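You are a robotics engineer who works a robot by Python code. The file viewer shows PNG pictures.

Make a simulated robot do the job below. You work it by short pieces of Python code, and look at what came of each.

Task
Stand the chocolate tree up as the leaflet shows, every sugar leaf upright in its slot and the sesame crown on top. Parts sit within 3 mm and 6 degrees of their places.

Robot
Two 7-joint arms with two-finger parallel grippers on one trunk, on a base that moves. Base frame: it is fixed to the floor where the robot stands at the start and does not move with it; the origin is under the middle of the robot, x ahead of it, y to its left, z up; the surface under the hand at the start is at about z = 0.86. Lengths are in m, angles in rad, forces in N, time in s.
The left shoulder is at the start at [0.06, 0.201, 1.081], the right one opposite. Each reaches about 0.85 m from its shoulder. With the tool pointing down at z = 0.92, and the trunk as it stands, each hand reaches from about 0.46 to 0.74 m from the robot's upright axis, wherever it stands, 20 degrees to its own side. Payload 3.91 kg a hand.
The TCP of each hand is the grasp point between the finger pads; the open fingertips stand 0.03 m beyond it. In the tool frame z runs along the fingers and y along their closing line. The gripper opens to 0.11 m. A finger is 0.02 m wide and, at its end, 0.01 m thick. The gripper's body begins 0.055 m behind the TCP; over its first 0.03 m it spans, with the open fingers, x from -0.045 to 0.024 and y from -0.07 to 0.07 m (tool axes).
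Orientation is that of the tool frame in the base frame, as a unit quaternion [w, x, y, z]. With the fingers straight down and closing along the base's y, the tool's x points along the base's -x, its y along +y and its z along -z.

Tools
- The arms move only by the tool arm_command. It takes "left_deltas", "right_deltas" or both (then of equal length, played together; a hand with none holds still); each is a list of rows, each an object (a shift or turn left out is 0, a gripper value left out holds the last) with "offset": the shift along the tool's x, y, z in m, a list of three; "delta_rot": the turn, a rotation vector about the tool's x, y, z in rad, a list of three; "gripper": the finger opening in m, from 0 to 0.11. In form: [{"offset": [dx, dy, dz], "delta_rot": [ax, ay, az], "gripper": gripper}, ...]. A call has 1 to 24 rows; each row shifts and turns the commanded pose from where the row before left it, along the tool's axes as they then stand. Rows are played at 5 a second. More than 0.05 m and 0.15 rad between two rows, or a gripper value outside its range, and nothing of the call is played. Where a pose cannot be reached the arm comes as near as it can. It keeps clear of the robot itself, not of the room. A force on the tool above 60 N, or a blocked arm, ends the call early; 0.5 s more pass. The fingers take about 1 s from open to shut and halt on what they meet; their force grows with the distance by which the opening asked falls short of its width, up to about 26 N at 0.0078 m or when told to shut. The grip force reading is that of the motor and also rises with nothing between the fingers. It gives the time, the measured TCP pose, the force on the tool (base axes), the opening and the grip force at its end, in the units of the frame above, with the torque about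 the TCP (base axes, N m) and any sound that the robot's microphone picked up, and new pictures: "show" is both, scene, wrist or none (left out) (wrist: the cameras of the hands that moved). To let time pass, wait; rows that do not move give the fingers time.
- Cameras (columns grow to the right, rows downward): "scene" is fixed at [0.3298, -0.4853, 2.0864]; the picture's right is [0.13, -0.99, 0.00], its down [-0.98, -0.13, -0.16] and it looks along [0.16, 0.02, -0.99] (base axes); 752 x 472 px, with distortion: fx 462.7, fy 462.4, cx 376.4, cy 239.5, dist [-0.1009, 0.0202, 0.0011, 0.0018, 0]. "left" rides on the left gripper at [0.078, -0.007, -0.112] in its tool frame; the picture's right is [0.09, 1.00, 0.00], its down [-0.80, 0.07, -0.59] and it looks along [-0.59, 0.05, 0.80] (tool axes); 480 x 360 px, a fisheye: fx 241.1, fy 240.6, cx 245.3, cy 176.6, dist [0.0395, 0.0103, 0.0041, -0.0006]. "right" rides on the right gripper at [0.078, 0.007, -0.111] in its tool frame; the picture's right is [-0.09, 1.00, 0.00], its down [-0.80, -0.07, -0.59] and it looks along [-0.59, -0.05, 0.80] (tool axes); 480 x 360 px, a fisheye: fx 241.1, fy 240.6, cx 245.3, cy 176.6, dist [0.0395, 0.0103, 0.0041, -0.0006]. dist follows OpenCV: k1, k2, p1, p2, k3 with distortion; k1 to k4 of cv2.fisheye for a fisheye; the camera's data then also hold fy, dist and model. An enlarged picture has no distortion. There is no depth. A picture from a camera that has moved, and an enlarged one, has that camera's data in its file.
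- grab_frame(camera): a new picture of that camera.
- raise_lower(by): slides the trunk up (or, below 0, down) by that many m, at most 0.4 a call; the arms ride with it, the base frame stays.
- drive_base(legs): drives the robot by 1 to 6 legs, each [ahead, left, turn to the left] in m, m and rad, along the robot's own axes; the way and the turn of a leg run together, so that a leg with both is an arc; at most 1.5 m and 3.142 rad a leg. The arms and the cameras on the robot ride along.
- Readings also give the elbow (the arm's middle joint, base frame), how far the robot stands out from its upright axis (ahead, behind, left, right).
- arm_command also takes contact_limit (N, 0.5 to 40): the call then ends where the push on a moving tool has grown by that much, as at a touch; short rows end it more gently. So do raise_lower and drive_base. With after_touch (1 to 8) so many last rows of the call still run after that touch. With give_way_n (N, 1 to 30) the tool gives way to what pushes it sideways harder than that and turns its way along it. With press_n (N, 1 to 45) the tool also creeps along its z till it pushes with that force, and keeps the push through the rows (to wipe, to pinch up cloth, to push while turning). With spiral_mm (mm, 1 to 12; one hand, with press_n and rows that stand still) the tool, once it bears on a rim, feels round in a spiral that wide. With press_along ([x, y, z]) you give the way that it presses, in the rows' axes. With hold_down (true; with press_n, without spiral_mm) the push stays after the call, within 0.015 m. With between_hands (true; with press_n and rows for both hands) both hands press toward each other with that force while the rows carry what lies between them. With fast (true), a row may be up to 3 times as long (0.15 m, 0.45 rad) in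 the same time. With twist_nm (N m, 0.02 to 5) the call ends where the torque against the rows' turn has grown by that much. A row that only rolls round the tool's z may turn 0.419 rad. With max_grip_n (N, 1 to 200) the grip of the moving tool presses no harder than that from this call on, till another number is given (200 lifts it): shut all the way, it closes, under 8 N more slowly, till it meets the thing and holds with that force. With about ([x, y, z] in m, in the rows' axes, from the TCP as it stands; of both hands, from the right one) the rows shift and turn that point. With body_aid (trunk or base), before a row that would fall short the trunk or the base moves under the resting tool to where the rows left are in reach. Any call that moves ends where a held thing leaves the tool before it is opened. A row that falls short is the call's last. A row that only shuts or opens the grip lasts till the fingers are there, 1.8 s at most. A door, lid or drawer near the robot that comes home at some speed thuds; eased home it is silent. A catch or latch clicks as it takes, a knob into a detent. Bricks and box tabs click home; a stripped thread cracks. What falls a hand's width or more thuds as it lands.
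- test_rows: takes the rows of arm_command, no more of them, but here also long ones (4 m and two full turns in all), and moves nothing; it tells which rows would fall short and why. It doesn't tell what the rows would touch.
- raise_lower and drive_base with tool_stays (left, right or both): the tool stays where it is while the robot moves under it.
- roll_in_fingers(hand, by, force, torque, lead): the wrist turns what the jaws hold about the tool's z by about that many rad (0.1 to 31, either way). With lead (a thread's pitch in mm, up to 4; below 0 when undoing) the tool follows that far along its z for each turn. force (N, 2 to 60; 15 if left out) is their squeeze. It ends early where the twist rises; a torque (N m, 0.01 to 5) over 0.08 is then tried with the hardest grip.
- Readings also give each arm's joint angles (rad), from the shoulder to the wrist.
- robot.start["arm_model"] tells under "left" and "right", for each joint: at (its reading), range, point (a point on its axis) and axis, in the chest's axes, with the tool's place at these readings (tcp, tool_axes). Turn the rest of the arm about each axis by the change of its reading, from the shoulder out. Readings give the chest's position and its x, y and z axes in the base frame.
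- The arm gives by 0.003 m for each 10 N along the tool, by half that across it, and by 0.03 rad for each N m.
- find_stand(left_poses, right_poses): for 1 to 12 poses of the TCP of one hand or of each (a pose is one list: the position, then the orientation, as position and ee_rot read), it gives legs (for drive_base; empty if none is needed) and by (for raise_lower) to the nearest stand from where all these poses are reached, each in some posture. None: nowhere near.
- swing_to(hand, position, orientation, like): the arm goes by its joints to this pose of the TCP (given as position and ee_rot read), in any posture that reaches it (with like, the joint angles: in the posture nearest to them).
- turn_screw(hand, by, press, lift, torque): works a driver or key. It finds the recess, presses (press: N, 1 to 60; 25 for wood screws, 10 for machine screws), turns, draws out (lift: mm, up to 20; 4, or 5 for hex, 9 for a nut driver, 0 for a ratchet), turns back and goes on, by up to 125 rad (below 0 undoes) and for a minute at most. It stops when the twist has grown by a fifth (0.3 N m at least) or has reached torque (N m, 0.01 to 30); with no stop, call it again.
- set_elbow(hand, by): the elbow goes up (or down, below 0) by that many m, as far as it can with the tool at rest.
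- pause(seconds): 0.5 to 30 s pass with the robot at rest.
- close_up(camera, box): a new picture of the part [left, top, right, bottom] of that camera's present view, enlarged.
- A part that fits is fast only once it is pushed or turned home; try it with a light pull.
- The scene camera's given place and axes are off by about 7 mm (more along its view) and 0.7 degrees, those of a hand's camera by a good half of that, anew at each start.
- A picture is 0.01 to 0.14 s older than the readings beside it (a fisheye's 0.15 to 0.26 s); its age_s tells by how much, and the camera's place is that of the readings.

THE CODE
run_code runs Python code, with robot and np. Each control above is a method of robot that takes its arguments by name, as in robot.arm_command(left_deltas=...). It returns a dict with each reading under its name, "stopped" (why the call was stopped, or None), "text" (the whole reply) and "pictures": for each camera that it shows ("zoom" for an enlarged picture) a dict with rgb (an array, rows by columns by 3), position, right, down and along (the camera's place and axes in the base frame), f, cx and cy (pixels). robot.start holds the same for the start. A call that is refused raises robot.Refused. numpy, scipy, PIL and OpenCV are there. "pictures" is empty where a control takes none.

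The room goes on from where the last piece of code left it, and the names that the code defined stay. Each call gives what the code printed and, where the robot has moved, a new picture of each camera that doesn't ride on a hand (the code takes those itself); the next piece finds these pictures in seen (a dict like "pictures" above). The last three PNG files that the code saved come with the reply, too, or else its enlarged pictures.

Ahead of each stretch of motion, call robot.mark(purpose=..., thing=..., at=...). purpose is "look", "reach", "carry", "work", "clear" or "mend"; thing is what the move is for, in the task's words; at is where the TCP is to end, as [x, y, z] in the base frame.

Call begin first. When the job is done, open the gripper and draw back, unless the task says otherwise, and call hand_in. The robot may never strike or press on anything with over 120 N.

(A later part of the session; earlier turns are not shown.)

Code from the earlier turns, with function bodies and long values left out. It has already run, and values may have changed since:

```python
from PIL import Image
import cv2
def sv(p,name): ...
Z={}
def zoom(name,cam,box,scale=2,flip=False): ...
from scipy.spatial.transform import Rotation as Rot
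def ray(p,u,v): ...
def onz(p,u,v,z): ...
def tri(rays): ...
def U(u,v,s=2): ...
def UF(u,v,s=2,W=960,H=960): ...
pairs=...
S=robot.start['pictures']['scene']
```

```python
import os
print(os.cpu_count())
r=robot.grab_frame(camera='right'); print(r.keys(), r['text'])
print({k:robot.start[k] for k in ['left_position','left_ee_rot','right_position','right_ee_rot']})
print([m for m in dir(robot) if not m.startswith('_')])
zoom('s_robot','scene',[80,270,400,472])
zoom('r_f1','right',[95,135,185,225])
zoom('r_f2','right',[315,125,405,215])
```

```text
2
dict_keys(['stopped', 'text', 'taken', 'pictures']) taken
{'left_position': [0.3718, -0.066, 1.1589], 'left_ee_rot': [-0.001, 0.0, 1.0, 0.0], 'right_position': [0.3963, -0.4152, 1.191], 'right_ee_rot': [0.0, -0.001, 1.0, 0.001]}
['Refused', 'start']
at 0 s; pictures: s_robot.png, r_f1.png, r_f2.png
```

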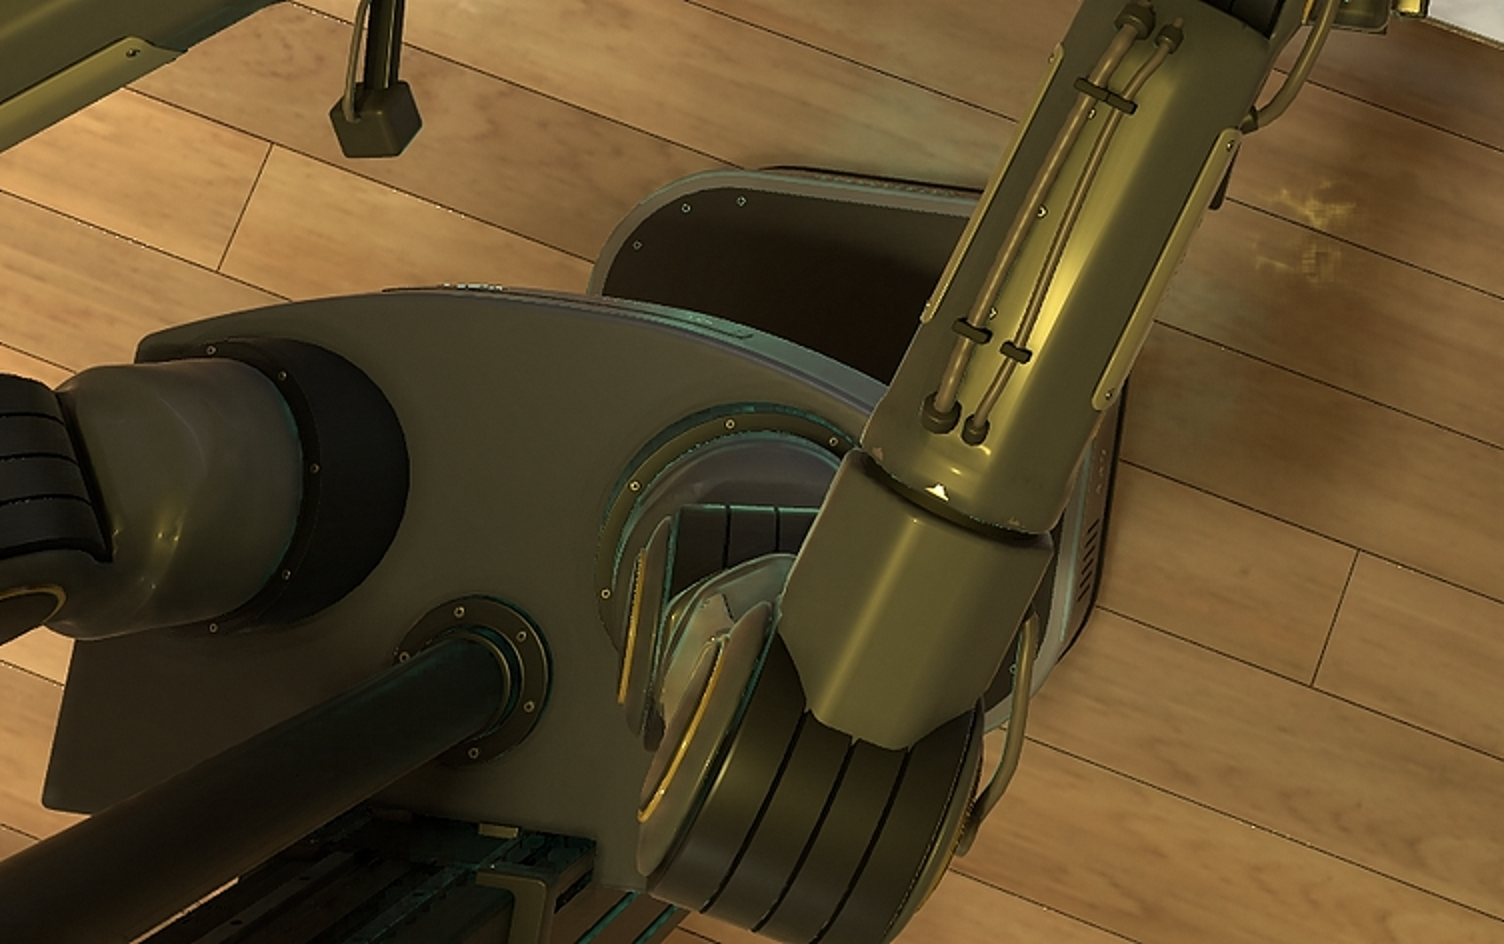

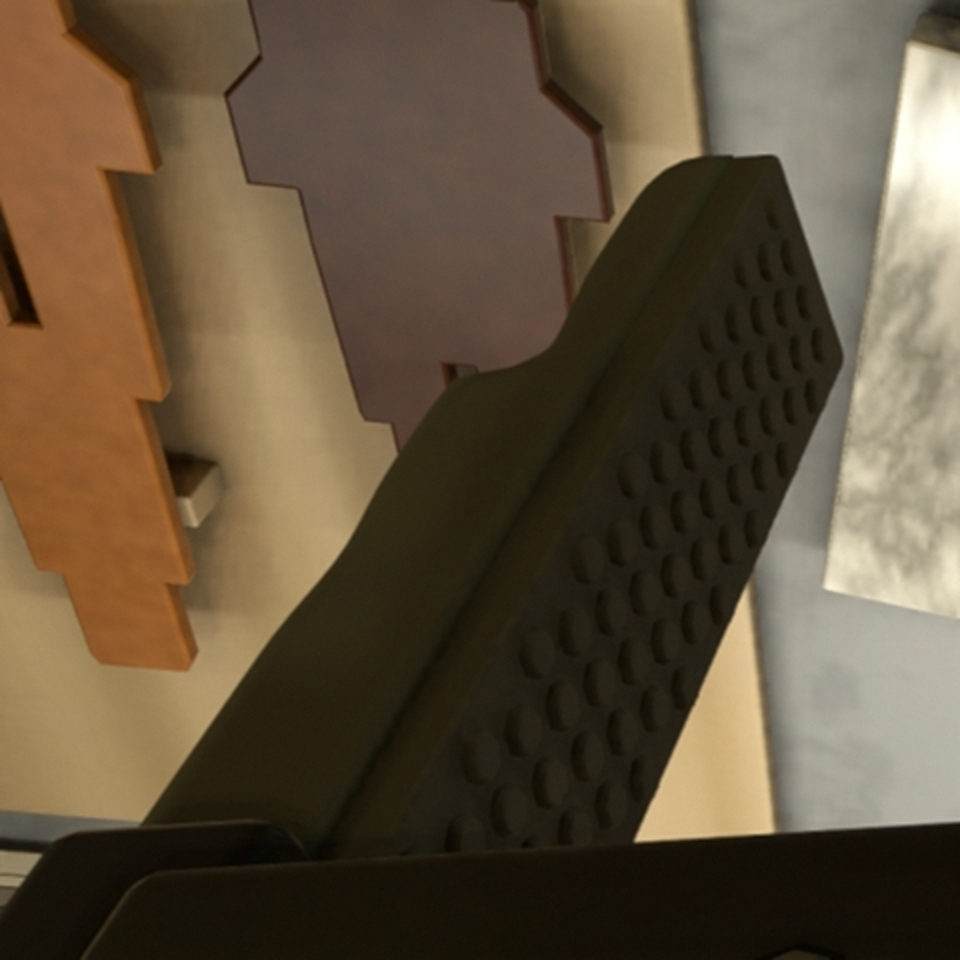

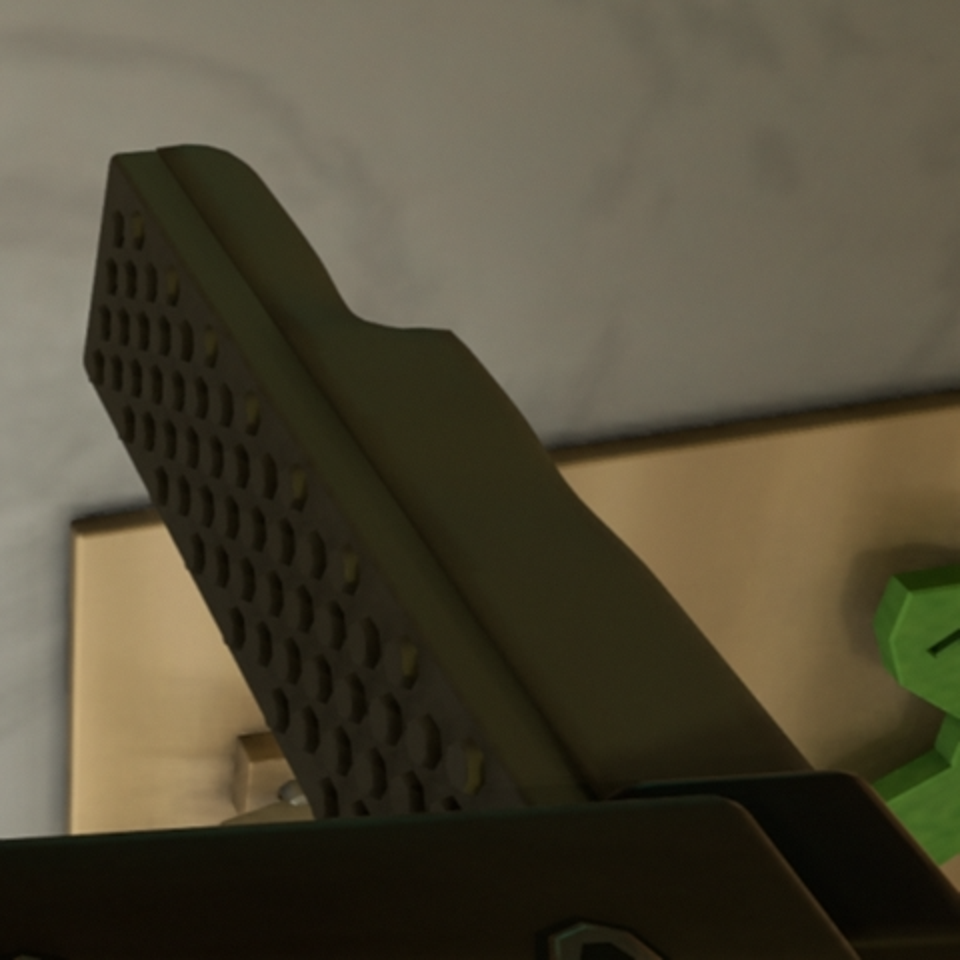

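```python
def quat2R(q): return Rot.from_quat([q[1],q[2],q[3],q[0]]).as_matrix()
def R2quat(R):
    q=Rot.from_matrix(R).as_quat(); return [q[3],q[0],q[1],q[2]]
def camR(p): return np.array([p['right'],p['down'],p['along']]).T
Rr=quat2R(robot.start['right_ee_rot']); pr=np.array(robot.start['right_position'])
print(Rr.T@camR(Z['r_f1']), Rr.T@(Z['r_f1']['position']-pr))
def intool(p,u,v,R,t,axis,val):
    o,d=ray(p,u,v); o=R.T@(o-t); d=R.T@d
    return o+d*(val-o[axis])/d[axis]
for n,uv,y in [('r_f1',(779,155),-.055),('r_f1',(845,360),-.055),('r_f1',(634,840),-.055),('r_f2',(111,155),.055),('r_f2',(83,365),.055),('r_f2',(316,818),.055),('r_f2',(525,800),.055)]:
    print(n,uv,intool(Z[n],*U(*uv),Rr,pr,1,y))
zoom('l_f1','left',[95,115,185,205])
zoom('l_f2','left',[320,130,410,220])
zoom('r_base','right',[165,120,270,220])
```

```text
[[-0.0904 -0.801  -0.5919]
 [ 0.9959 -0.0715 -0.0553]
 [ 0.0019 -0.5944  0.8041]] [ 0.0789  0.0067 -0.1095]
r_f1 (779, 155) [ 0.0068 -0.055   0.0324]
r_f1 (845, 360) [-0.012 -0.055  0.032]
r_f1 (634, 840) [-0.0123 -0.055  -0.0202]
r_f2 (111, 155) [0.0055 0.055  0.0346]
r_f2 (83, 365) [-0.0138  0.055   0.0349]
r_f2 (316, 818) [-0.0138  0.055  -0.0188]
r_f2 (525, 800) [ 0.0056  0.055  -0.0375]
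at 0 s; pictures: l_f1.png, l_f2.png, r_base.png
```

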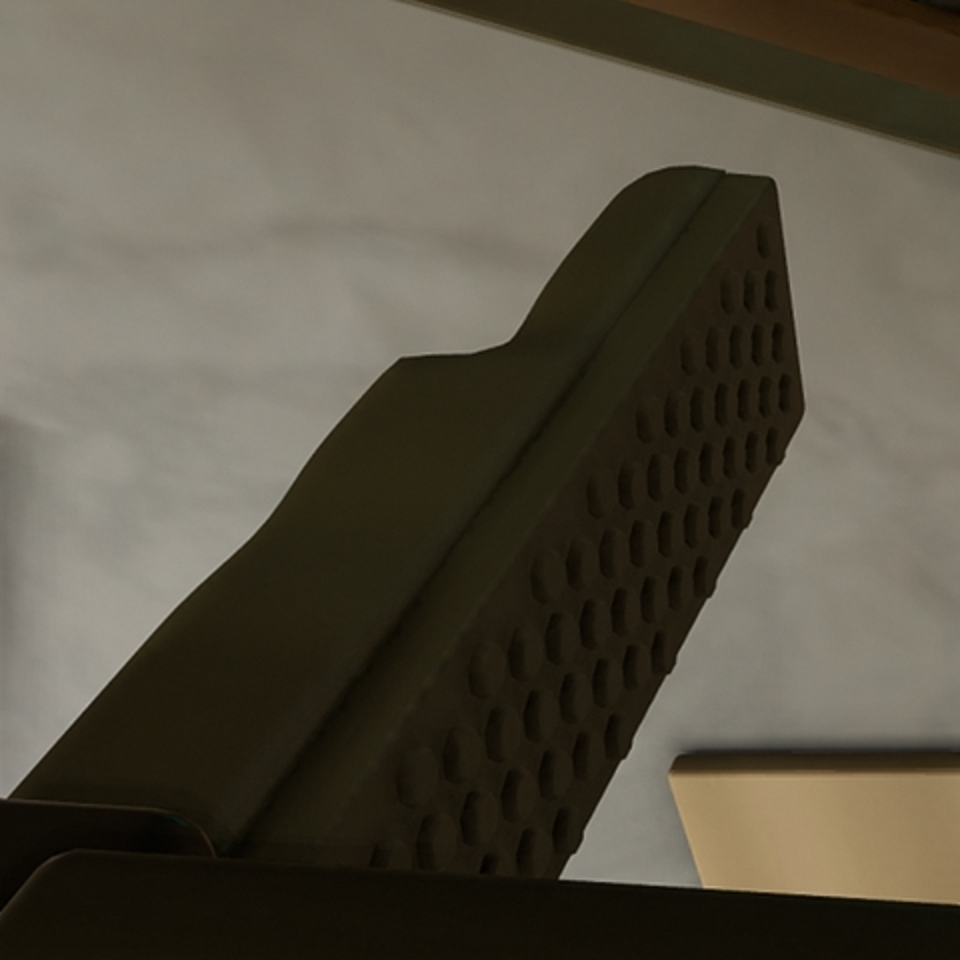

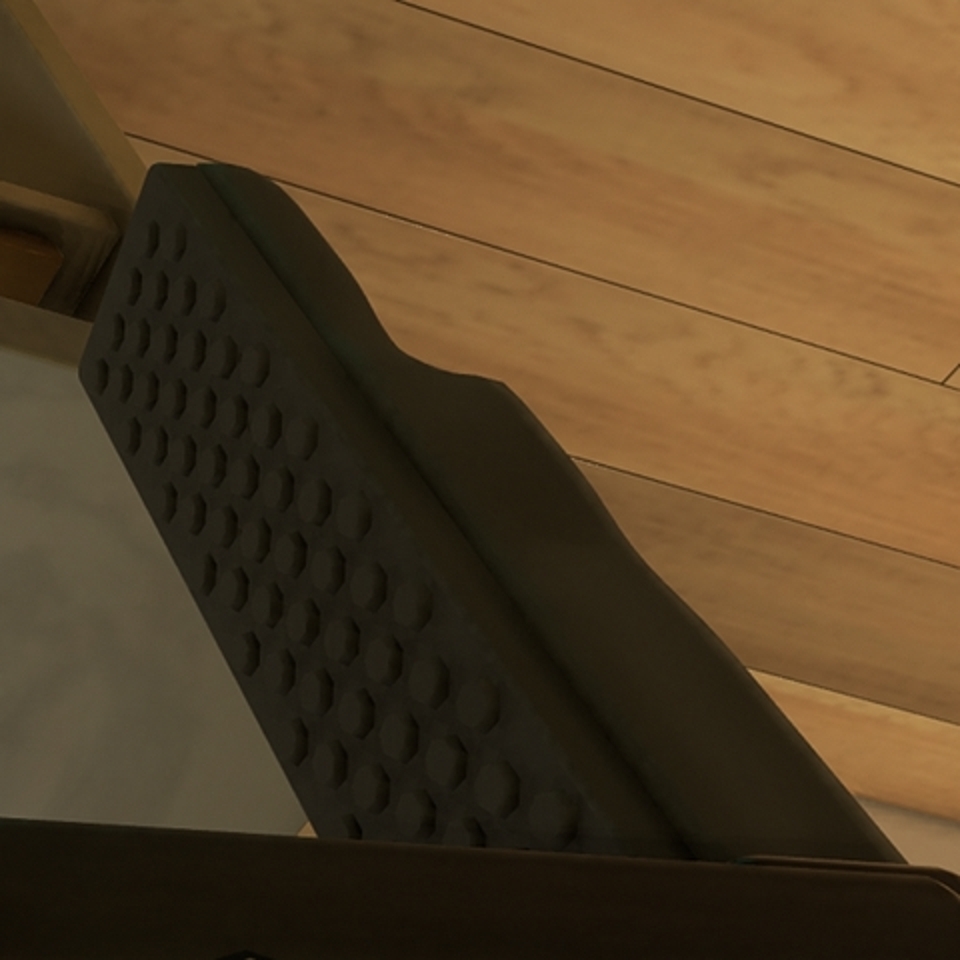

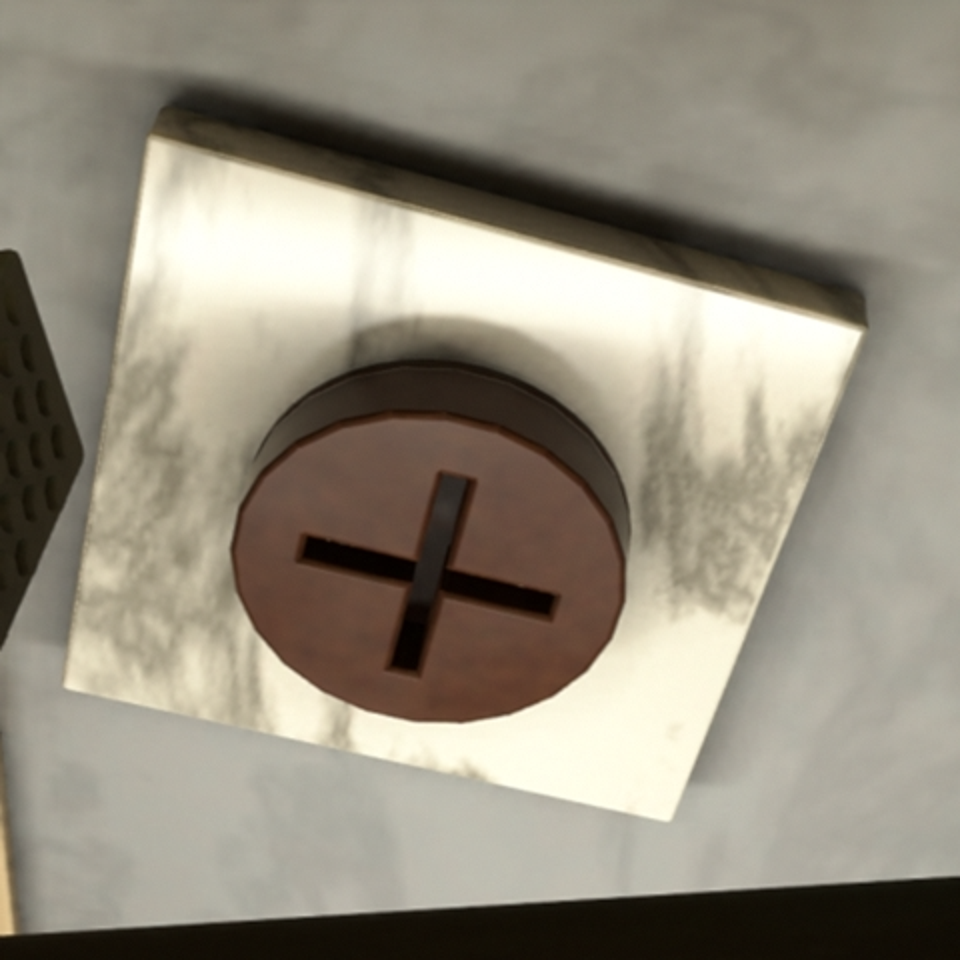

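```python
zoom('r_tier','right',[380,145,460,225])
zoom('l_base','left',[15,120,105,210])
zoom('r_leaves','right',[10,80,110,220])
```

```text
at 0 s; pictures: r_tier.png, l_base.png, r_leaves.png
```

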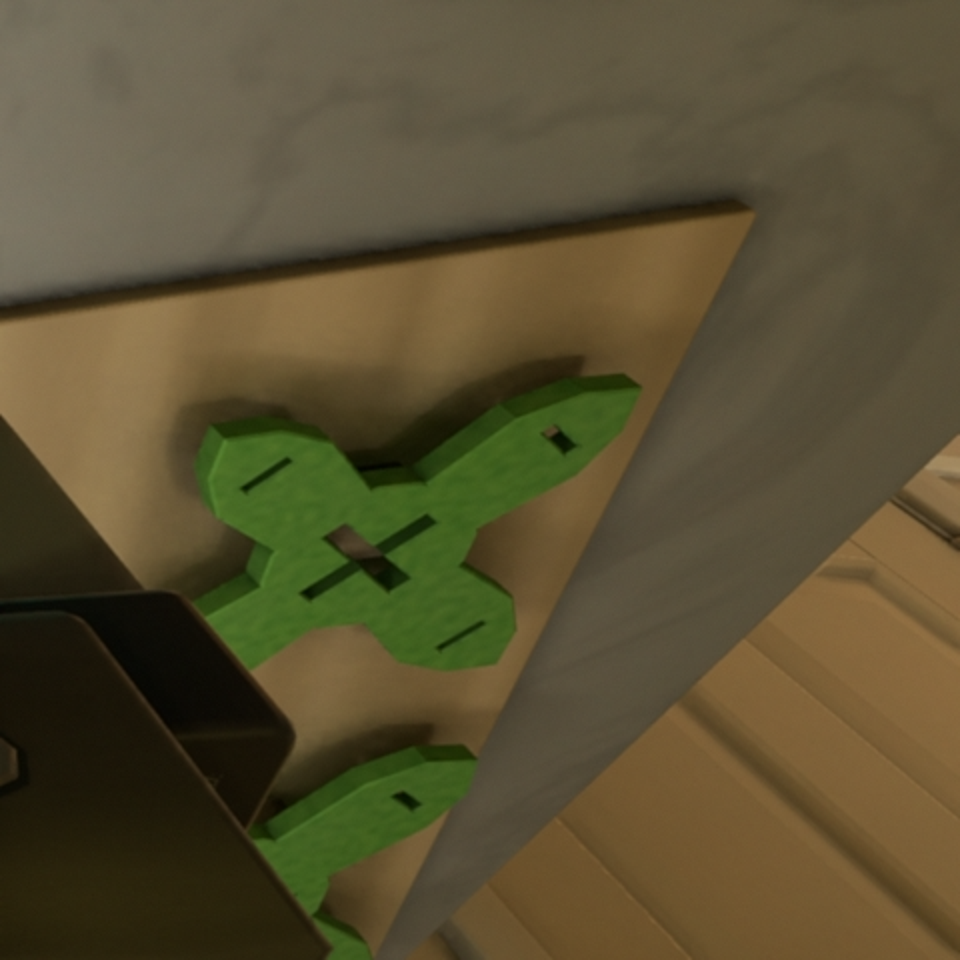

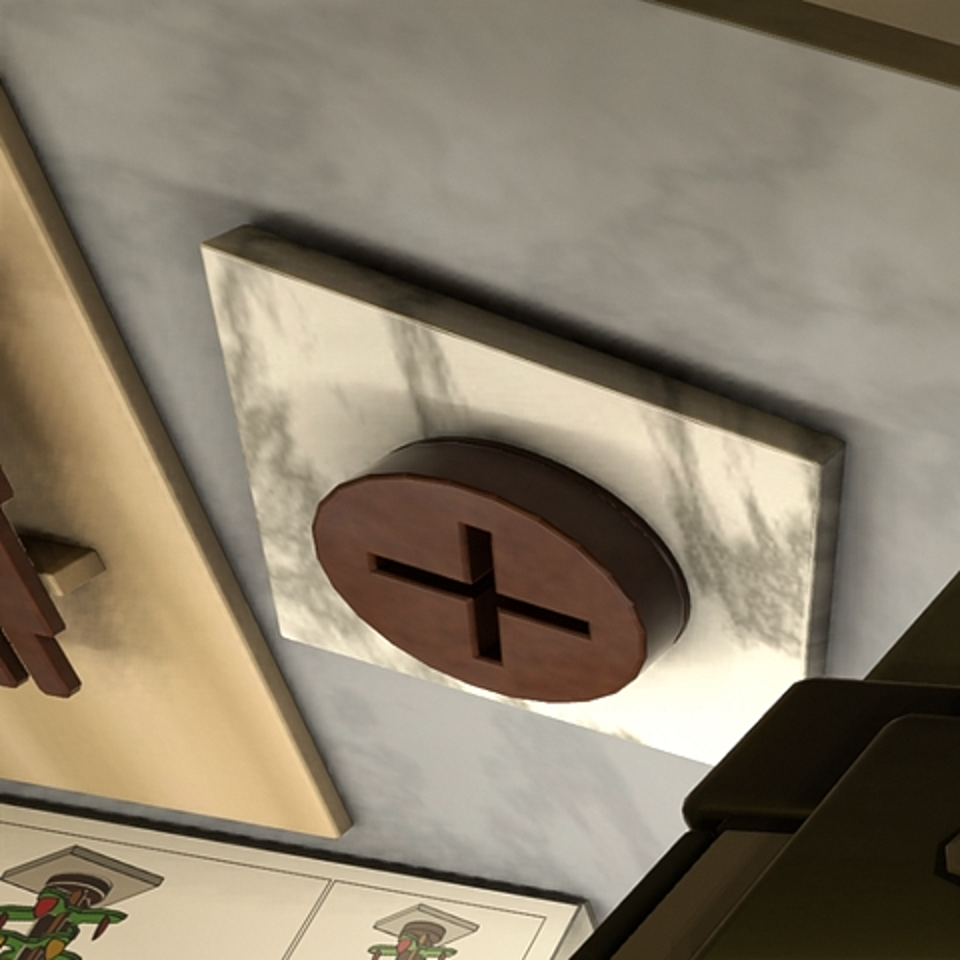

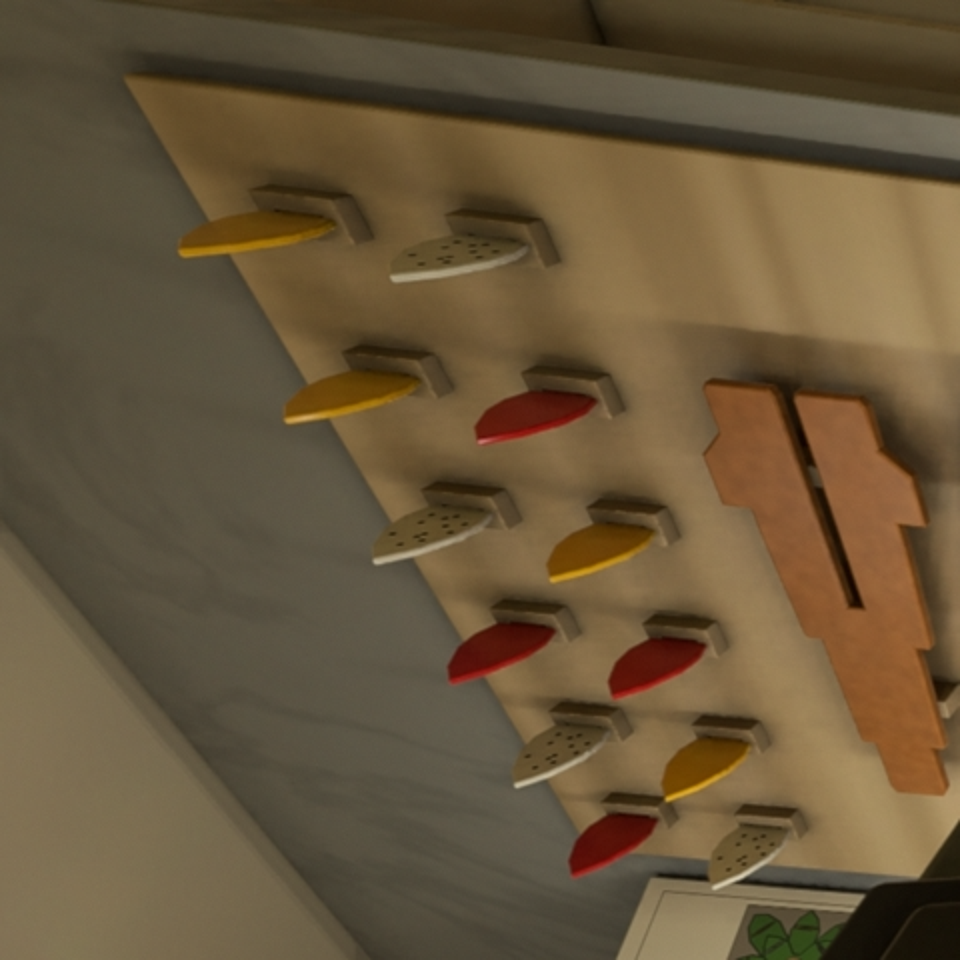

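```python
zoom('l_bd','left',[245,150,325,230])
zoom('r_full','right',[120,0,360,130])
zoom('l_full','left',[0,0,340,170])
```

```text
at 0 s; pictures: l_bd.png, r_full.png, l_full.png
```

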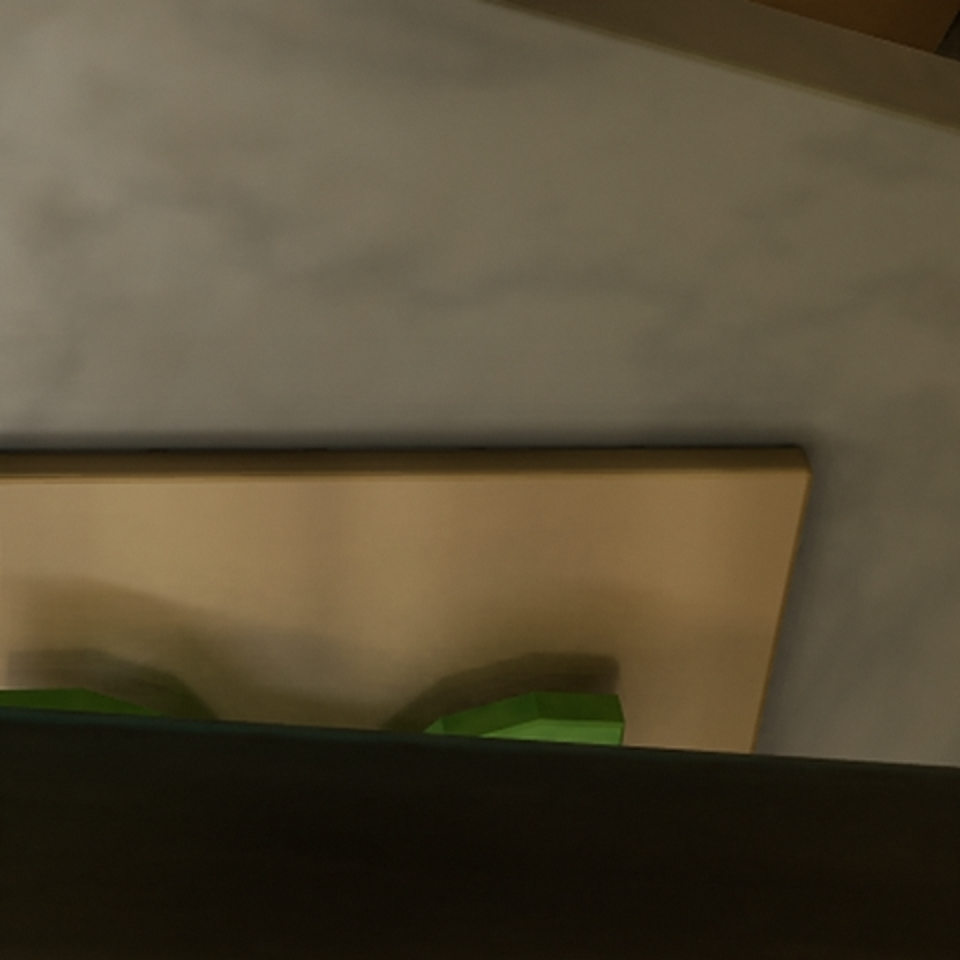

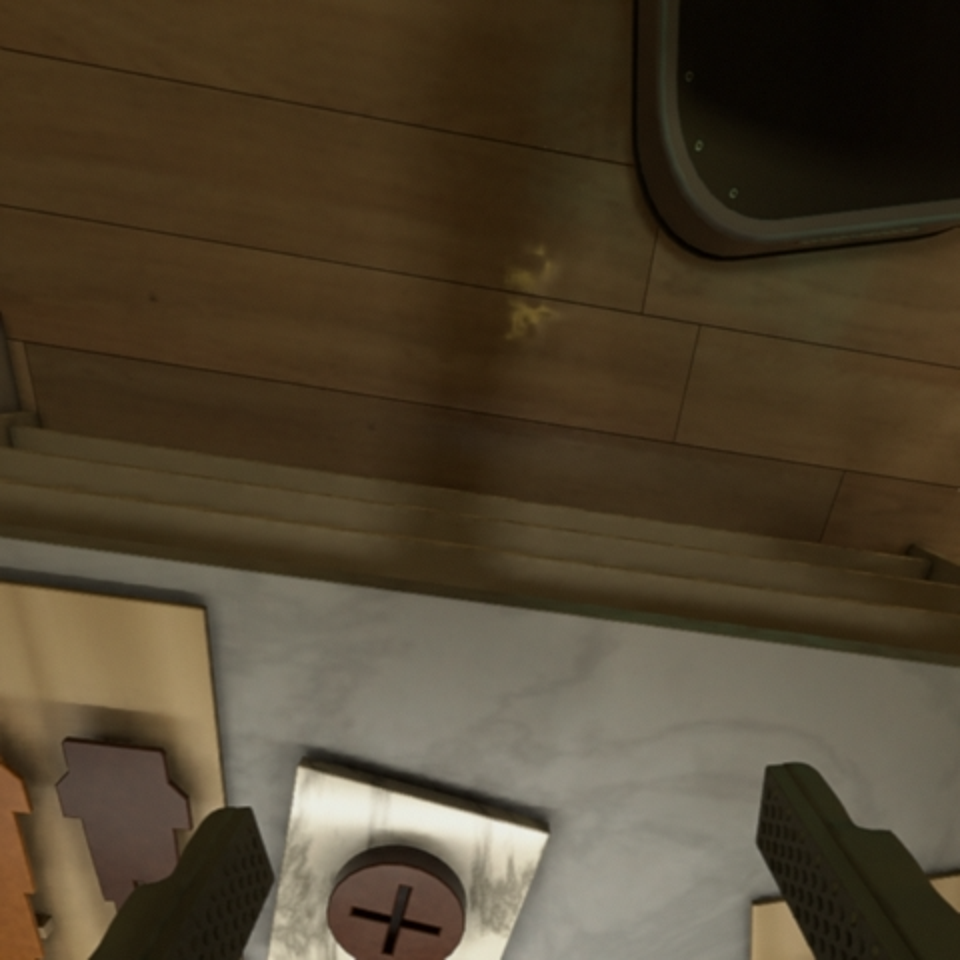

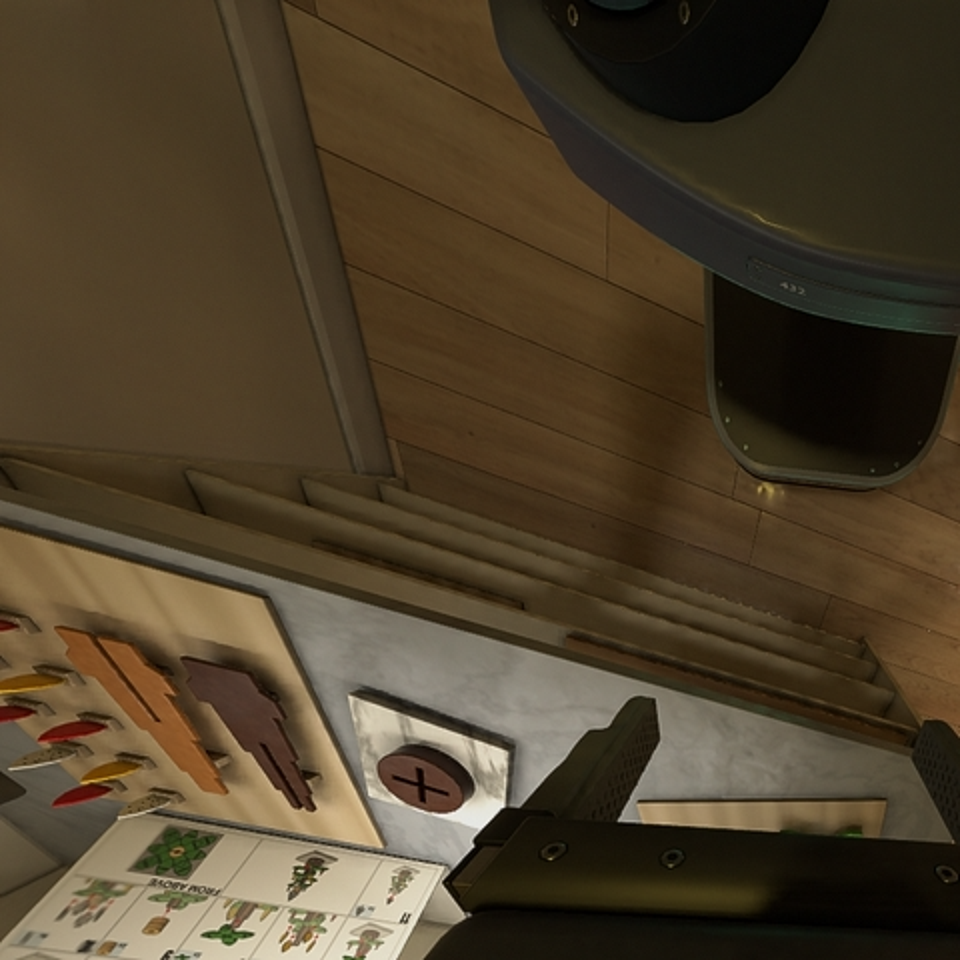

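```python
from scipy.optimize import least_squares
OBS=[]
def ob(img,**kw):
    for k,uv in kw.items(): OBS.append((img,k,U(*uv)))
ob('s_base',A=(609,30),B=(1179,337),C=(866,897),D=(290,582),u1=(785,320),u2=(817,336),r1=(859,482),r2=(843,510),d1=(694,552),d2=(664,535),l1=(622,388),l2=(639,359))
ob('r_base',C=(148,137),D=(866,331),A=(669,821),B=(65,687),d1=(439,470),d2=(476,477),r2=(303,534),r1=(295,562),u2=(385,671),u1=(421,678),l1=(560,594),l2=(553,622))
ob('l_base',C=(201,246),D=(821,464),B=(281,636),d1=(458,521),d2=(491,531),r2=(368,551),r1=(371,571),u2=(474,657),u1=(503,666),l1=(590,622),l2=(590,640))
ob('s_trunks',tLs=(764,654),tRs=(1040,748),dLs=(427,535),dRs=(698,629),tL2=(881,455),tL3=(973,267))
ob('r_f1',tLs=(158,170),dLs=(608,219),dRs=(247,183),tL2=(165,399),tL3=(189,582))
OBS+= [('r_trunks','tRs',UF(748,571)),('r_trunks','tLs',UF(477,543))]
ob('s_t2',lb1=(-2,889),lb2=(1453,923),m1=(108,698),m2=(601,723),m3=(158,235))
ob('r_tier',lb1=(755,212),m1=(640,387),m2=(224,438),m3=(498,663))
ob('r_f2',lb2=(73,532))
ob('l_f1',lb2=(669,771))
ob('l_bd',lb1=(810,472),m1=(623,721))
ob('s_leaves',w1=(828,80),y6=(779,868),w6=(612,808))
ob('r_leaves',w1=(713,889),y6=(181,255),w6=(391,281))
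FING=[('r_f1',(779,155),(.0095,-.055,.03)),('r_f1',(845,360),(-.0095,-.055,.03)),('r_f2',(111,155),(.0095,.055,.03)),('r_f2',(83,365),(-.0095,.055,.03)),
('l_f1',(775,177),(.0095,-.055,.03)),('l_f1',(806,410),(-.0095,-.055,.03)),('l_f2',(151,164),(.0095,.055,.03)),('l_f2',(78,374),(-.0095,.055,.03))]
MOUNT={'l':np.array([.078,-.007,-.112]),'r':np.array([.078,.007,-.111])}
def corr(p,d):
    R=camR(p); return R@Rot.from_rotvec(d[3:]).as_matrix(), np.array(p['position'])+R@d[:3]
def pj(p,R,t,X):
    c=(np.atleast_2d(X)-t)@R; return np.stack([p['f']*c[:,0]/c[:,2]+p['cx'],p['f']*c[:,1]/c[:,2]+p['cy']],1)
names=sorted({k for _,k,_ in OBS})
X0=np.array([tri([ray(Z[i],*uv) for i,k,uv in OBS if k==n])[0] for n in names])
TP={'r':(Rr,pr),'l':(quat2R(robot.start['left_ee_rot']),np.array(robot.start['left_position']))}
def res(x,verbose=False):
    D={'s':x[:6],'r':x[6:12],'l':x[12:18]}; X=x[18:].reshape(-1,3); out=[]
    for i,k,uv in OBS:
        R,t=corr(Z[i],D[i[0]]); e=pj(Z[i],R,t,X[names.index(k)])[0]-uv; out+=list(e/0.8)
        if verbose and np.abs(e).max()>1.2: print(i,k,e)
    for i,uv,P in FING:
        R,t=corr(Z[i],D[i[0]]); Rt,tt=TP[i[0]]; tt=np.array(Z[i]['position'])-Rt@MOUNT[i[0]]
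        e=pj(Z[i],R,t,Rt@np.array(P)+tt)[0]-U(*uv); out+=list(e/3)
        if verbose: print(i,e)
    out+=list(x[:3]/.006)+list(x[3:6]/.009)
    for j in (6,12): out+=list(x[j:j+3]/.003)+list(x[j+3:j+6]/.005)
    g=lambda n:X[names.index(n)]
    for grp in (['A','B','C','D'],['lb1','lb2'],['m1','m2','m3'],['tLs','tRs','dLs','dRs','tL2','tL3'],['u1','u2','r1','r2','d1','d2','l1','l2']):
        z=np.array([g(n)[2] for n in grp]); out+=list((z-z.mean())/.0003)
    return np.array(out)
sol=least_squares(res,np.r_[np.zeros(18),X0.ravel()],loss='soft_l1',x_scale=.001)
res(sol.x,True); print(sol.x[:18].reshape(3,6))
DEL={'s':sol.x[:6].copy(),'r':sol.x[6:12].copy(),'l':sol.x[12:18].copy()}
PT=dict(zip(names,sol.x[18:].reshape(-1,3)))
for n in names: print(n,PT[n])
print(np.linalg.norm(PT['A']-PT['B']),np.linalg.norm(PT['C']-PT['B']),np.linalg.norm(PT['C']-PT['D']),np.linalg.norm(PT['lb1']-PT['lb2']))
```

```text
r_base D [ 0.485  -1.2584]
r_tier m2 [-2.2332 -0.324 ]
s_leaves y6 [-0.0096 -1.4183]
r_f1 [-1.1746  0.2679]
r_f1 [-0.3043 -0.5344]
r_f2 [ 0.2947 -0.4016]
r_f2 [0.5728 0.1033]
l_f1 [0.8402 0.0277]
l_f1 [0.0713 0.7235]
l_f2 [-0.1156 -0.1614]
l_f2 [-0.9295 -0.3322]
[[ 0.0032  0.0036 -0.006  -0.0161 -0.0099  0.0094]
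 [-0.0001 -0.0028 -0.0037 -0.0031 -0.0002 -0.0006]
 [-0.0032  0.0001  0.007   0.0018 -0.0048 -0.0015]]
A [ 0.7307 -0.4656  0.8681]
B [ 0.6666 -0.6229  0.8681]
C [ 0.5099 -0.559   0.8681]
D [ 0.5737 -0.4013  0.868 ]
d1 [ 0.5887 -0.5042  0.8926]
d2 [ 0.592  -0.4959  0.8924]
dLs [ 0.5408 -0.6341  0.8832]
dRs [ 0.524  -0.7128  0.8832]
l1 [ 0.6285 -0.4809  0.8925]
l2 [ 0.6367 -0.4841  0.8925]
lb1 [0.6192 0.1069 0.8576]
lb2 [ 0.6543 -0.2549  0.8575]
m1 [0.6635 0.0762 0.883 ]
m2 [ 0.6721 -0.0446  0.8832]
m3 [0.7827 0.086  0.8831]
r1 [ 0.6123 -0.5436  0.8925]
r2 [ 0.6043 -0.5402  0.8925]
tL2 [ 0.5804 -0.7595  0.8833]
tL3 [ 0.6378 -0.7807  0.8832]
tLs [ 0.5191 -0.7319  0.8832]
tRs [ 0.5021 -0.8116  0.8833]
u1 [ 0.6517 -0.5199  0.8925]
u2 [ 0.6486 -0.5285  0.8924]
w1 [ 0.6927 -0.9098  0.9145]
w6 [ 0.3977 -0.849   0.9108]
y6 [ 0.3834 -0.9144  0.9098]
0.1698612661465807 0.16922652421743511 0.17012127659975324 0.3635589588046992
at 0 s; pictures: none, as the robot has not moved
```

```python
def CC(p,which):
    R,t=corr(p,DEL[which]); q=dict(p); q.update(position=t,right=R[:,0],down=R[:,1],along=R[:,2]); return q
def Rz(a): return Rot.from_rotvec([0,0,a]).as_matrix()
def pts(img,uvs,z): 
    p=CC(Z[img],img[0]); return np.array([onz(p,*U(*uv),z) for uv in uvs])
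lt=pts('s_trunks',[(1032,172),(1106,197),(1109,212),(1080,302),(1098,310),(1042,507),(1061,516),(1002,734),(1040,748),(1016,822),(968,848),(949,910),(940,917),(862,892),(857,884),(966,550),(942,541),(836,870),(828,877),(745,851),(743,843),(763,777),(740,728),(764,654),(804,665),(881,456),(906,461),(973,268),(993,274),(1019,186)],.8833)
def local(P,o,a):
    return ((P-o)@Rz(a))[:,:2]*1000
o=(lt[12]+lt[19])/2; top=(lt[0]+lt[1])/2; a=np.arctan2(*(top-o)[[1,0]]); print(o,np.degrees(a)); print(local(lt,o,a).round(1).tolist())
dk=pts('s_trunks',[(697,58),(716,63),(719,74),(599,430),(626,439),(740,85),(751,76),(769,82),(773,96),(744,189),(762,195),(701,391),(722,399),(661,615),(698,629),(673,703),(626,729),(606,790),(596,797),(406,731),(402,720),(424,659),(401,611),(427,535),(466,547),(545,339),(569,344),(638,153),(657,157),(685,70)],.8833)
o2=(dk[18]+dk[19])/2; top=(dk[0]+dk[7])/2; a2=np.arctan2(*(top-o2)[[1,0]]); print(o2,np.degrees(a2)); print(local(dk,o2,a2).round(1).tolist())
bs=np.array([PT[k] for k in ['u1','u2','r1','r2','d1','d2','l1','l2']]); ob_=bs.mean(0); ab=np.arctan2(*(PT['A']+PT['B']-PT['C']-PT['D'])[[1,0]]); print(ob_,np.degrees(ab),local(bs,ob_,ab).round(1).tolist())
def tierm(img,cross,slots,outl):
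    c=pts(img,cross,.883); o=c.mean(0); s=pts(img,slots,.883); sc=s.reshape(4,4,3).mean(1)
    a=np.angle(np.sum(((sc-o)[:,0]+1j*(sc-o)[:,1])**4))/4
    print('centre',o,sc.mean(0),'arm az',np.degrees(a)); print('cross',local(c,o,a).round(1).tolist()); print('slots',local(s,o,a).round(1).tolist()); print('out',local(pts(img,outl,.883),o,a).round(1).tolist())
tierm('s_t1',[(459,349),(490,350),(594,457),(593,488),(470,591),(438,590),(333,482),(335,452)],[(274,219),(285,233),(234,276),(223,262),(695,229),(740,273),(725,286),(681,242),(698,662),(709,678),(657,720),(645,704),(200,652),(244,698),(230,710),(186,664)],[(422,315),(332,205),(258,168),(182,174),(167,241),(197,317),(305,414),(297,430),(292,496),(297,516),(441,309),(511,310),(529,319),(637,211),(719,178),(793,187),(797,254),(757,329),(631,420)])
tierm('s_t2',[(332,403),(310,427),(433,407),(452,429),(442,526),(418,547),(320,543),(300,521)],[(241,275),(251,289),(202,329),(191,316),(553,289),(592,333),(578,345),(539,301),(553,623),(563,638),(514,679),(503,665),(172,606),(210,651),(196,662),(159,617)],[(354,355),(298,275),(226,236),(158,235),(149,295),(170,359),(254,439),(247,498),(419,357),(503,275),(576,250),(640,255),(637,316),(601,385),(503,450)])
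tierm('s_t1',[(1162,456),(1195,455),(1241,491),(1242,522),(1201,569),(1168,571),(1121,533),(1121,502)],[(1059,368),(1071,381),(1026,426),(1014,413),(1289,352),(1340,391),(1329,404),(1278,365),(1339,597),(1351,610),(1305,657),(1293,644),(1033,624),(1084,663),(1072,676),(1021,637)],[(1156,417),(1102,356),(1040,342),(976,345),(982,403),(1008,463),(1076,502),(1078,539),(1196,414),(1242,346),(1302,322),(1367,314),(1367,373),(1348,435),(1284,484)])
```

```text
[ 0.4572 -0.7597  0.8833] -12.47369146871892
[[213.3, 11.1], [213.3, -11.1], [209.4, -13.2], [181.5, -13.2], [181.0, -18.7], [121.1, -20.7], [120.4, -26.5], [55.4, -29.4], [55.2, -40.6], [33.0, -40.5], [21.5, -30.0], [3.1, -30.3], [0.3, -28.5], [-0.3, -5.9], [1.4, -3.9], [102.1, -4.1], [102.3, 3.1], [3.1, 2.9], [0.5, 4.4], [-0.3, 28.5], [1.6, 29.7], [21.2, 30.1], [32.3, 40.5], [54.6, 40.6], [55.4, 29.0], [119.8, 26.7], [120.8, 19.6], [180.7, 18.5], [181.0, 12.6], [208.1, 13.3]]
[ 0.4789 -0.6614  0.8833] -12.380499784745428
[[213.3, 10.8], [213.7, 5.2], [210.9, 3.4], [100.2, 3.6], [100.3, -4.4], [209.8, -3.3], [213.4, -5.4], [213.4, -10.8], [209.8, -13.2], [180.9, -13.7], [181.0, -19.1], [120.6, -20.2], [120.4, -26.6], [55.4, -29.4], [55.1, -40.4], [32.6, -40.3], [21.2, -30.1], [2.9, -30.1], [0.1, -28.1], [-0.1, 28.1], [2.5, 30.2], [21.1, 29.8], [31.9, 40.2], [55.1, 40.2], [55.5, 28.7], [120.2, 26.3], [121.1, 19.4], [180.9, 18.2], [181.6, 12.7], [208.8, 13.0]]
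[ 0.6203 -0.5122  0.8925] -22.22078044904355 [[31.9, 4.7], [32.3, -4.4], [4.4, -32.1], [-4.3, -32.0], [-32.3, -4.6], [-32.4, 4.3], [-4.3, 32.0], [4.6, 32.2]]
centre [0.9127 0.0355 0.883 ] [0.9132 0.0355 0.883 ] arm az -39.47088712994984
cross [[18.9, 23.9], [24.1, 18.7], [24.3, -18.8], [19.1, -24.5], [-18.7, -24.1], [-24.0, -18.7], [-24.4, 19.0], [-19.2, 24.4]]
slots [[8.5, 79.5], [8.1, 74.9], [-7.7, 75.0], [-7.3, 79.5], [79.4, 8.3], [79.8, -7.5], [75.0, -7.5], [74.8, 8.1], [8.6, -74.5], [7.8, -79.3], [-7.8, -78.7], [-7.3, -73.8], [-74.6, 8.2], [-74.5, -7.7], [-78.8, -7.7], [-79.0, 8.2]]
out [[18.2, 36.6], [20.8, 72.7], [14.2, 92.1], [0.1, 103.4], [-13.5, 92.8], [-20.8, 73.1], [-18.1, 36.7], [-22.1, 34.9], [-33.7, 23.0], [-36.1, 18.4], [22.4, 34.6], [34.3, 22.9], [35.9, 18.2], [72.4, 21.3], [92.0, 14.2], [103.2, 0.3], [92.7, -13.2], [73.4, -21.0], [36.7, -17.8]]
centre [0.7279 0.021  0.883 ] [0.7279 0.021  0.883 ] arm az -40.69509344606313
cross [[3.8, 21.8], [-4.2, 20.7], [21.6, 4.1], [21.5, -3.5], [3.8, -21.1], [-4.0, -21.3], [-21.2, -4.2], [-21.3, 3.5]]
slots [[8.0, 62.9], [7.6, 58.4], [-8.0, 58.5], [-7.9, 63.0], [63.2, 7.7], [63.0, -7.6], [58.5, -7.7], [58.6, 7.7], [8.3, -58.8], [7.7, -63.4], [-7.9, -63.4], [-7.6, -58.8], [-58.5, 7.8], [-58.8, -7.4], [-63.1, -7.3], [-62.6, 7.8]]
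out [[15.7, 27.8], [18.5, 53.4], [11.7, 73.4], [-0.7, 85.0], [-12.2, 74.3], [-18.8, 57.8], [-16.4, 27.6], [-27.3, 16.9], [27.3, 16.5], [56.3, 18.9], [73.9, 11.7], [84.8, -0.0], [74.1, -11.8], [56.1, -19.5], [27.4, -16.2]]
centre [ 0.9225 -0.1343  0.883 ] [ 0.9224 -0.1344  0.883 ] arm az -33.48597652688783
cross [[7.5, 13.0], [12.7, 7.2], [13.0, -7.1], [7.5, -12.5], [-7.5, -13.1], [-12.9, -7.5], [-13.0, 7.3], [-7.3, 12.6]]
slots [[8.0, 46.5], [7.5, 42.1], [-7.8, 42.5], [-7.2, 46.9], [46.2, 7.8], [46.8, -8.0], [42.7, -8.2], [42.1, 7.6], [8.4, -42.4], [7.8, -46.8], [-7.8, -46.4], [-7.3, -42.1], [-43.2, 7.8], [-42.5, -7.9], [-46.7, -8.0], [-47.4, 7.7]]
out [[13.8, 20.7], [16.9, 40.8], [10.0, 54.4], [-0.4, 65.4], [-10.2, 54.4], [-17.4, 39.5], [-14.2, 20.7], [-20.7, 14.0], [20.5, 14.0], [40.2, 17.3], [53.8, 10.5], [65.3, 0.2], [54.3, -9.8], [39.8, -16.9], [20.9, -13.6]]
at 0 s; pictures: none, as the robot has not moved
```

```python
SC=CC(S,'s')
fl,fr,br=[onz(SC,*uv,.852) for uv in [(134,182),(613,353),(668,140)]]
th=np.arctan2(*(fl-fr)[[1,0]])-np.pi/2; print(fl,fr,br,np.degrees(th))
RT=Rz(th)
def uv_(P): return (np.array(P)@RT)
print('edge',uv_(fl),uv_(fr),uv_(br))
for k,P in dict(tree=ob_,dark=o2,light=o,t1=[.913,.0355,.883],t2=[.728,.021,.883],t3=[.9225,-.134,.883],w1=PT['w1'],y6=PT['y6'],w6=PT['w6']).items(): print(k,uv_(P))
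# base outline: triangulate the three screws on the front right corner of the chassis
for a_,b_ in [((689,76),(720,384)),((699,146),(727,420)),((733,193),(745,448))]:
    print('screw',tri([ray(CC(Z['r_full'],'r'),*U(*a_)),ray(CC(Z['l_full'],'l'),*U(*b_))]))
for z in (0.1,0.2,0.3):
    print(z,[onz(CC(Z['r_full'],'r'),*U(*q),z).round(3) for q in [(633,100),(660,220),(720,258),(930,235)]])
print('toe',[uv_(onz(CC(Z['r_full'],'r'),*U(*q),0)) for q in [(40,428),(905,555)]])
for z in (0.1,0.3,0.5,0.7): print('drawer',z,[uv_(onz(CC(Z['l_full'],'l'),*U(*q),z)) for q in [(381,486),(302,480),(186,471),(570,636)]])
for z in (1.2,1.3,1.4,1.5): print('shelf',z,[uv_(onz(SC,*q,z)) for q in [(300,12),(465,66),(752,168)]])
print('leaflet',uv_(onz(SC,443,134,.852)),uv_(onz(SC,583,181,.852)))
print('wall',uv_(onz(SC,519,330,0.0)),uv_(onz(SC,476,470,0.0)))
print(robot.find_stand(right_poses=[[.69,-.97,.93,0,0,1,0],[.62,-.51,1.1,0,0,1,0]])['text'])
```

```text
[0.5809 0.2584 0.852 ] [ 0.2759 -1.119   0.852 ] [ 0.8965 -1.2537  0.852 ] -12.48700792223988
edge [0.5113 0.3779 0.852 ] [ 0.5113 -1.0329  0.852 ] [ 1.1463 -1.0302  0.852 ]
tree [ 0.7164 -0.3659  0.8925]
dark [ 0.6106 -0.5422  0.8833]
light [ 0.6106 -0.6429  0.8833]
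t1 [0.8837 0.2321 0.883 ]
t2 [0.7062 0.1779 0.883 ]
t3 [0.9297 0.0686 0.883 ]
w1 [ 0.873  -0.7385  0.9145]
y6 [ 0.572  -0.8098  0.9098]
w6 [ 0.5718 -0.7429  0.9108]
screw (array([ 0.1091, -0.2119,  0.2405]), [np.float64(0.0007184813713711342), np.float64(0.0007184813713711521)])
screw (array([ 0.158 , -0.1986,  0.2387]), [np.float64(0.0008143170013722919), np.float64(0.000814317001372306)])
screw (array([ 0.1965, -0.1611,  0.2389]), [np.float64(0.00030022313738219814), np.float64(0.0003002231373821699)])
0.1 [array([ 0.096, -0.247,  0.1  ]), array([ 0.198, -0.213,  0.1  ]), array([ 0.239, -0.139,  0.1  ]), array([0.24 , 0.111, 0.1  ])]
0.2 [array([ 0.114, -0.26 ,  0.2  ]), array([ 0.207, -0.23 ,  0.2  ]), array([ 0.245, -0.162,  0.2  ]), array([0.246, 0.068, 0.2  ])]
0.3 [array([ 0.132, -0.274,  0.3  ]), array([ 0.217, -0.246,  0.3  ]), array([ 0.251, -0.184,  0.3  ]), array([0.252, 0.025, 0.3  ])]
toe [array([ 0.5651, -1.0018,  0.    ]), array([0.5636, 0.341 , 0.    ])]
drawer 0.1 [array([ 0.5559, -0.9792,  0.1   ]), array([ 0.6014, -1.1628,  0.1   ]), array([ 0.6666, -1.4275,  0.1   ]), array([ 0.7941, -0.5387,  0.1   ])]
drawer 0.3 [array([ 0.5131, -0.8123,  0.3   ]), array([ 0.5508, -0.9644,  0.3   ]), array([ 0.6048, -1.1836,  0.3   ]), array([ 0.7104, -0.4475,  0.3   ])]
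drawer 0.5 [array([ 0.4703, -0.6455,  0.5   ]), array([ 0.5002, -0.766 ,  0.5   ]), array([ 0.543 , -0.9397,  0.5   ]), array([ 0.6267, -0.3563,  0.5   ])]
drawer 0.7 [array([ 0.4275, -0.4786,  0.7   ]), array([ 0.4496, -0.5676,  0.7   ]), array([ 0.4812, -0.6958,  0.7   ]), array([ 0.543 , -0.2651,  0.7   ])]
shelf 1.2 [array([ 0.9556, -0.0294,  1.2   ]), array([ 0.9498, -0.4047,  1.2   ]), array([ 0.9515, -1.0474,  1.2   ])]
shelf 1.3 [array([ 0.896 , -0.0718,  1.3   ]), array([ 0.8908, -0.405 ,  1.3   ]), array([ 0.8923, -0.9756,  1.3   ])]
shelf 1.4 [array([ 0.8363, -0.1141,  1.4   ]), array([ 0.8318, -0.4053,  1.4   ]), array([ 0.8332, -0.9038,  1.4   ])]
shelf 1.5 [array([ 0.7767, -0.1565,  1.5   ]), array([ 0.7728, -0.4055,  1.5   ]), array([ 0.774, -0.832,  1.5  ])]
leaflet [ 0.9334 -0.4088  0.852 ] [ 0.938  -0.8223  0.852 ]
wall [ 0.529  -1.0225  0.    ] [-0.1109 -1.0343  0.    ]
legs: [[0.075, -0.525, 0.0], [0.0, 0.0, 0.524]]
by: 0.0
at 0 s; pictures: scene
```

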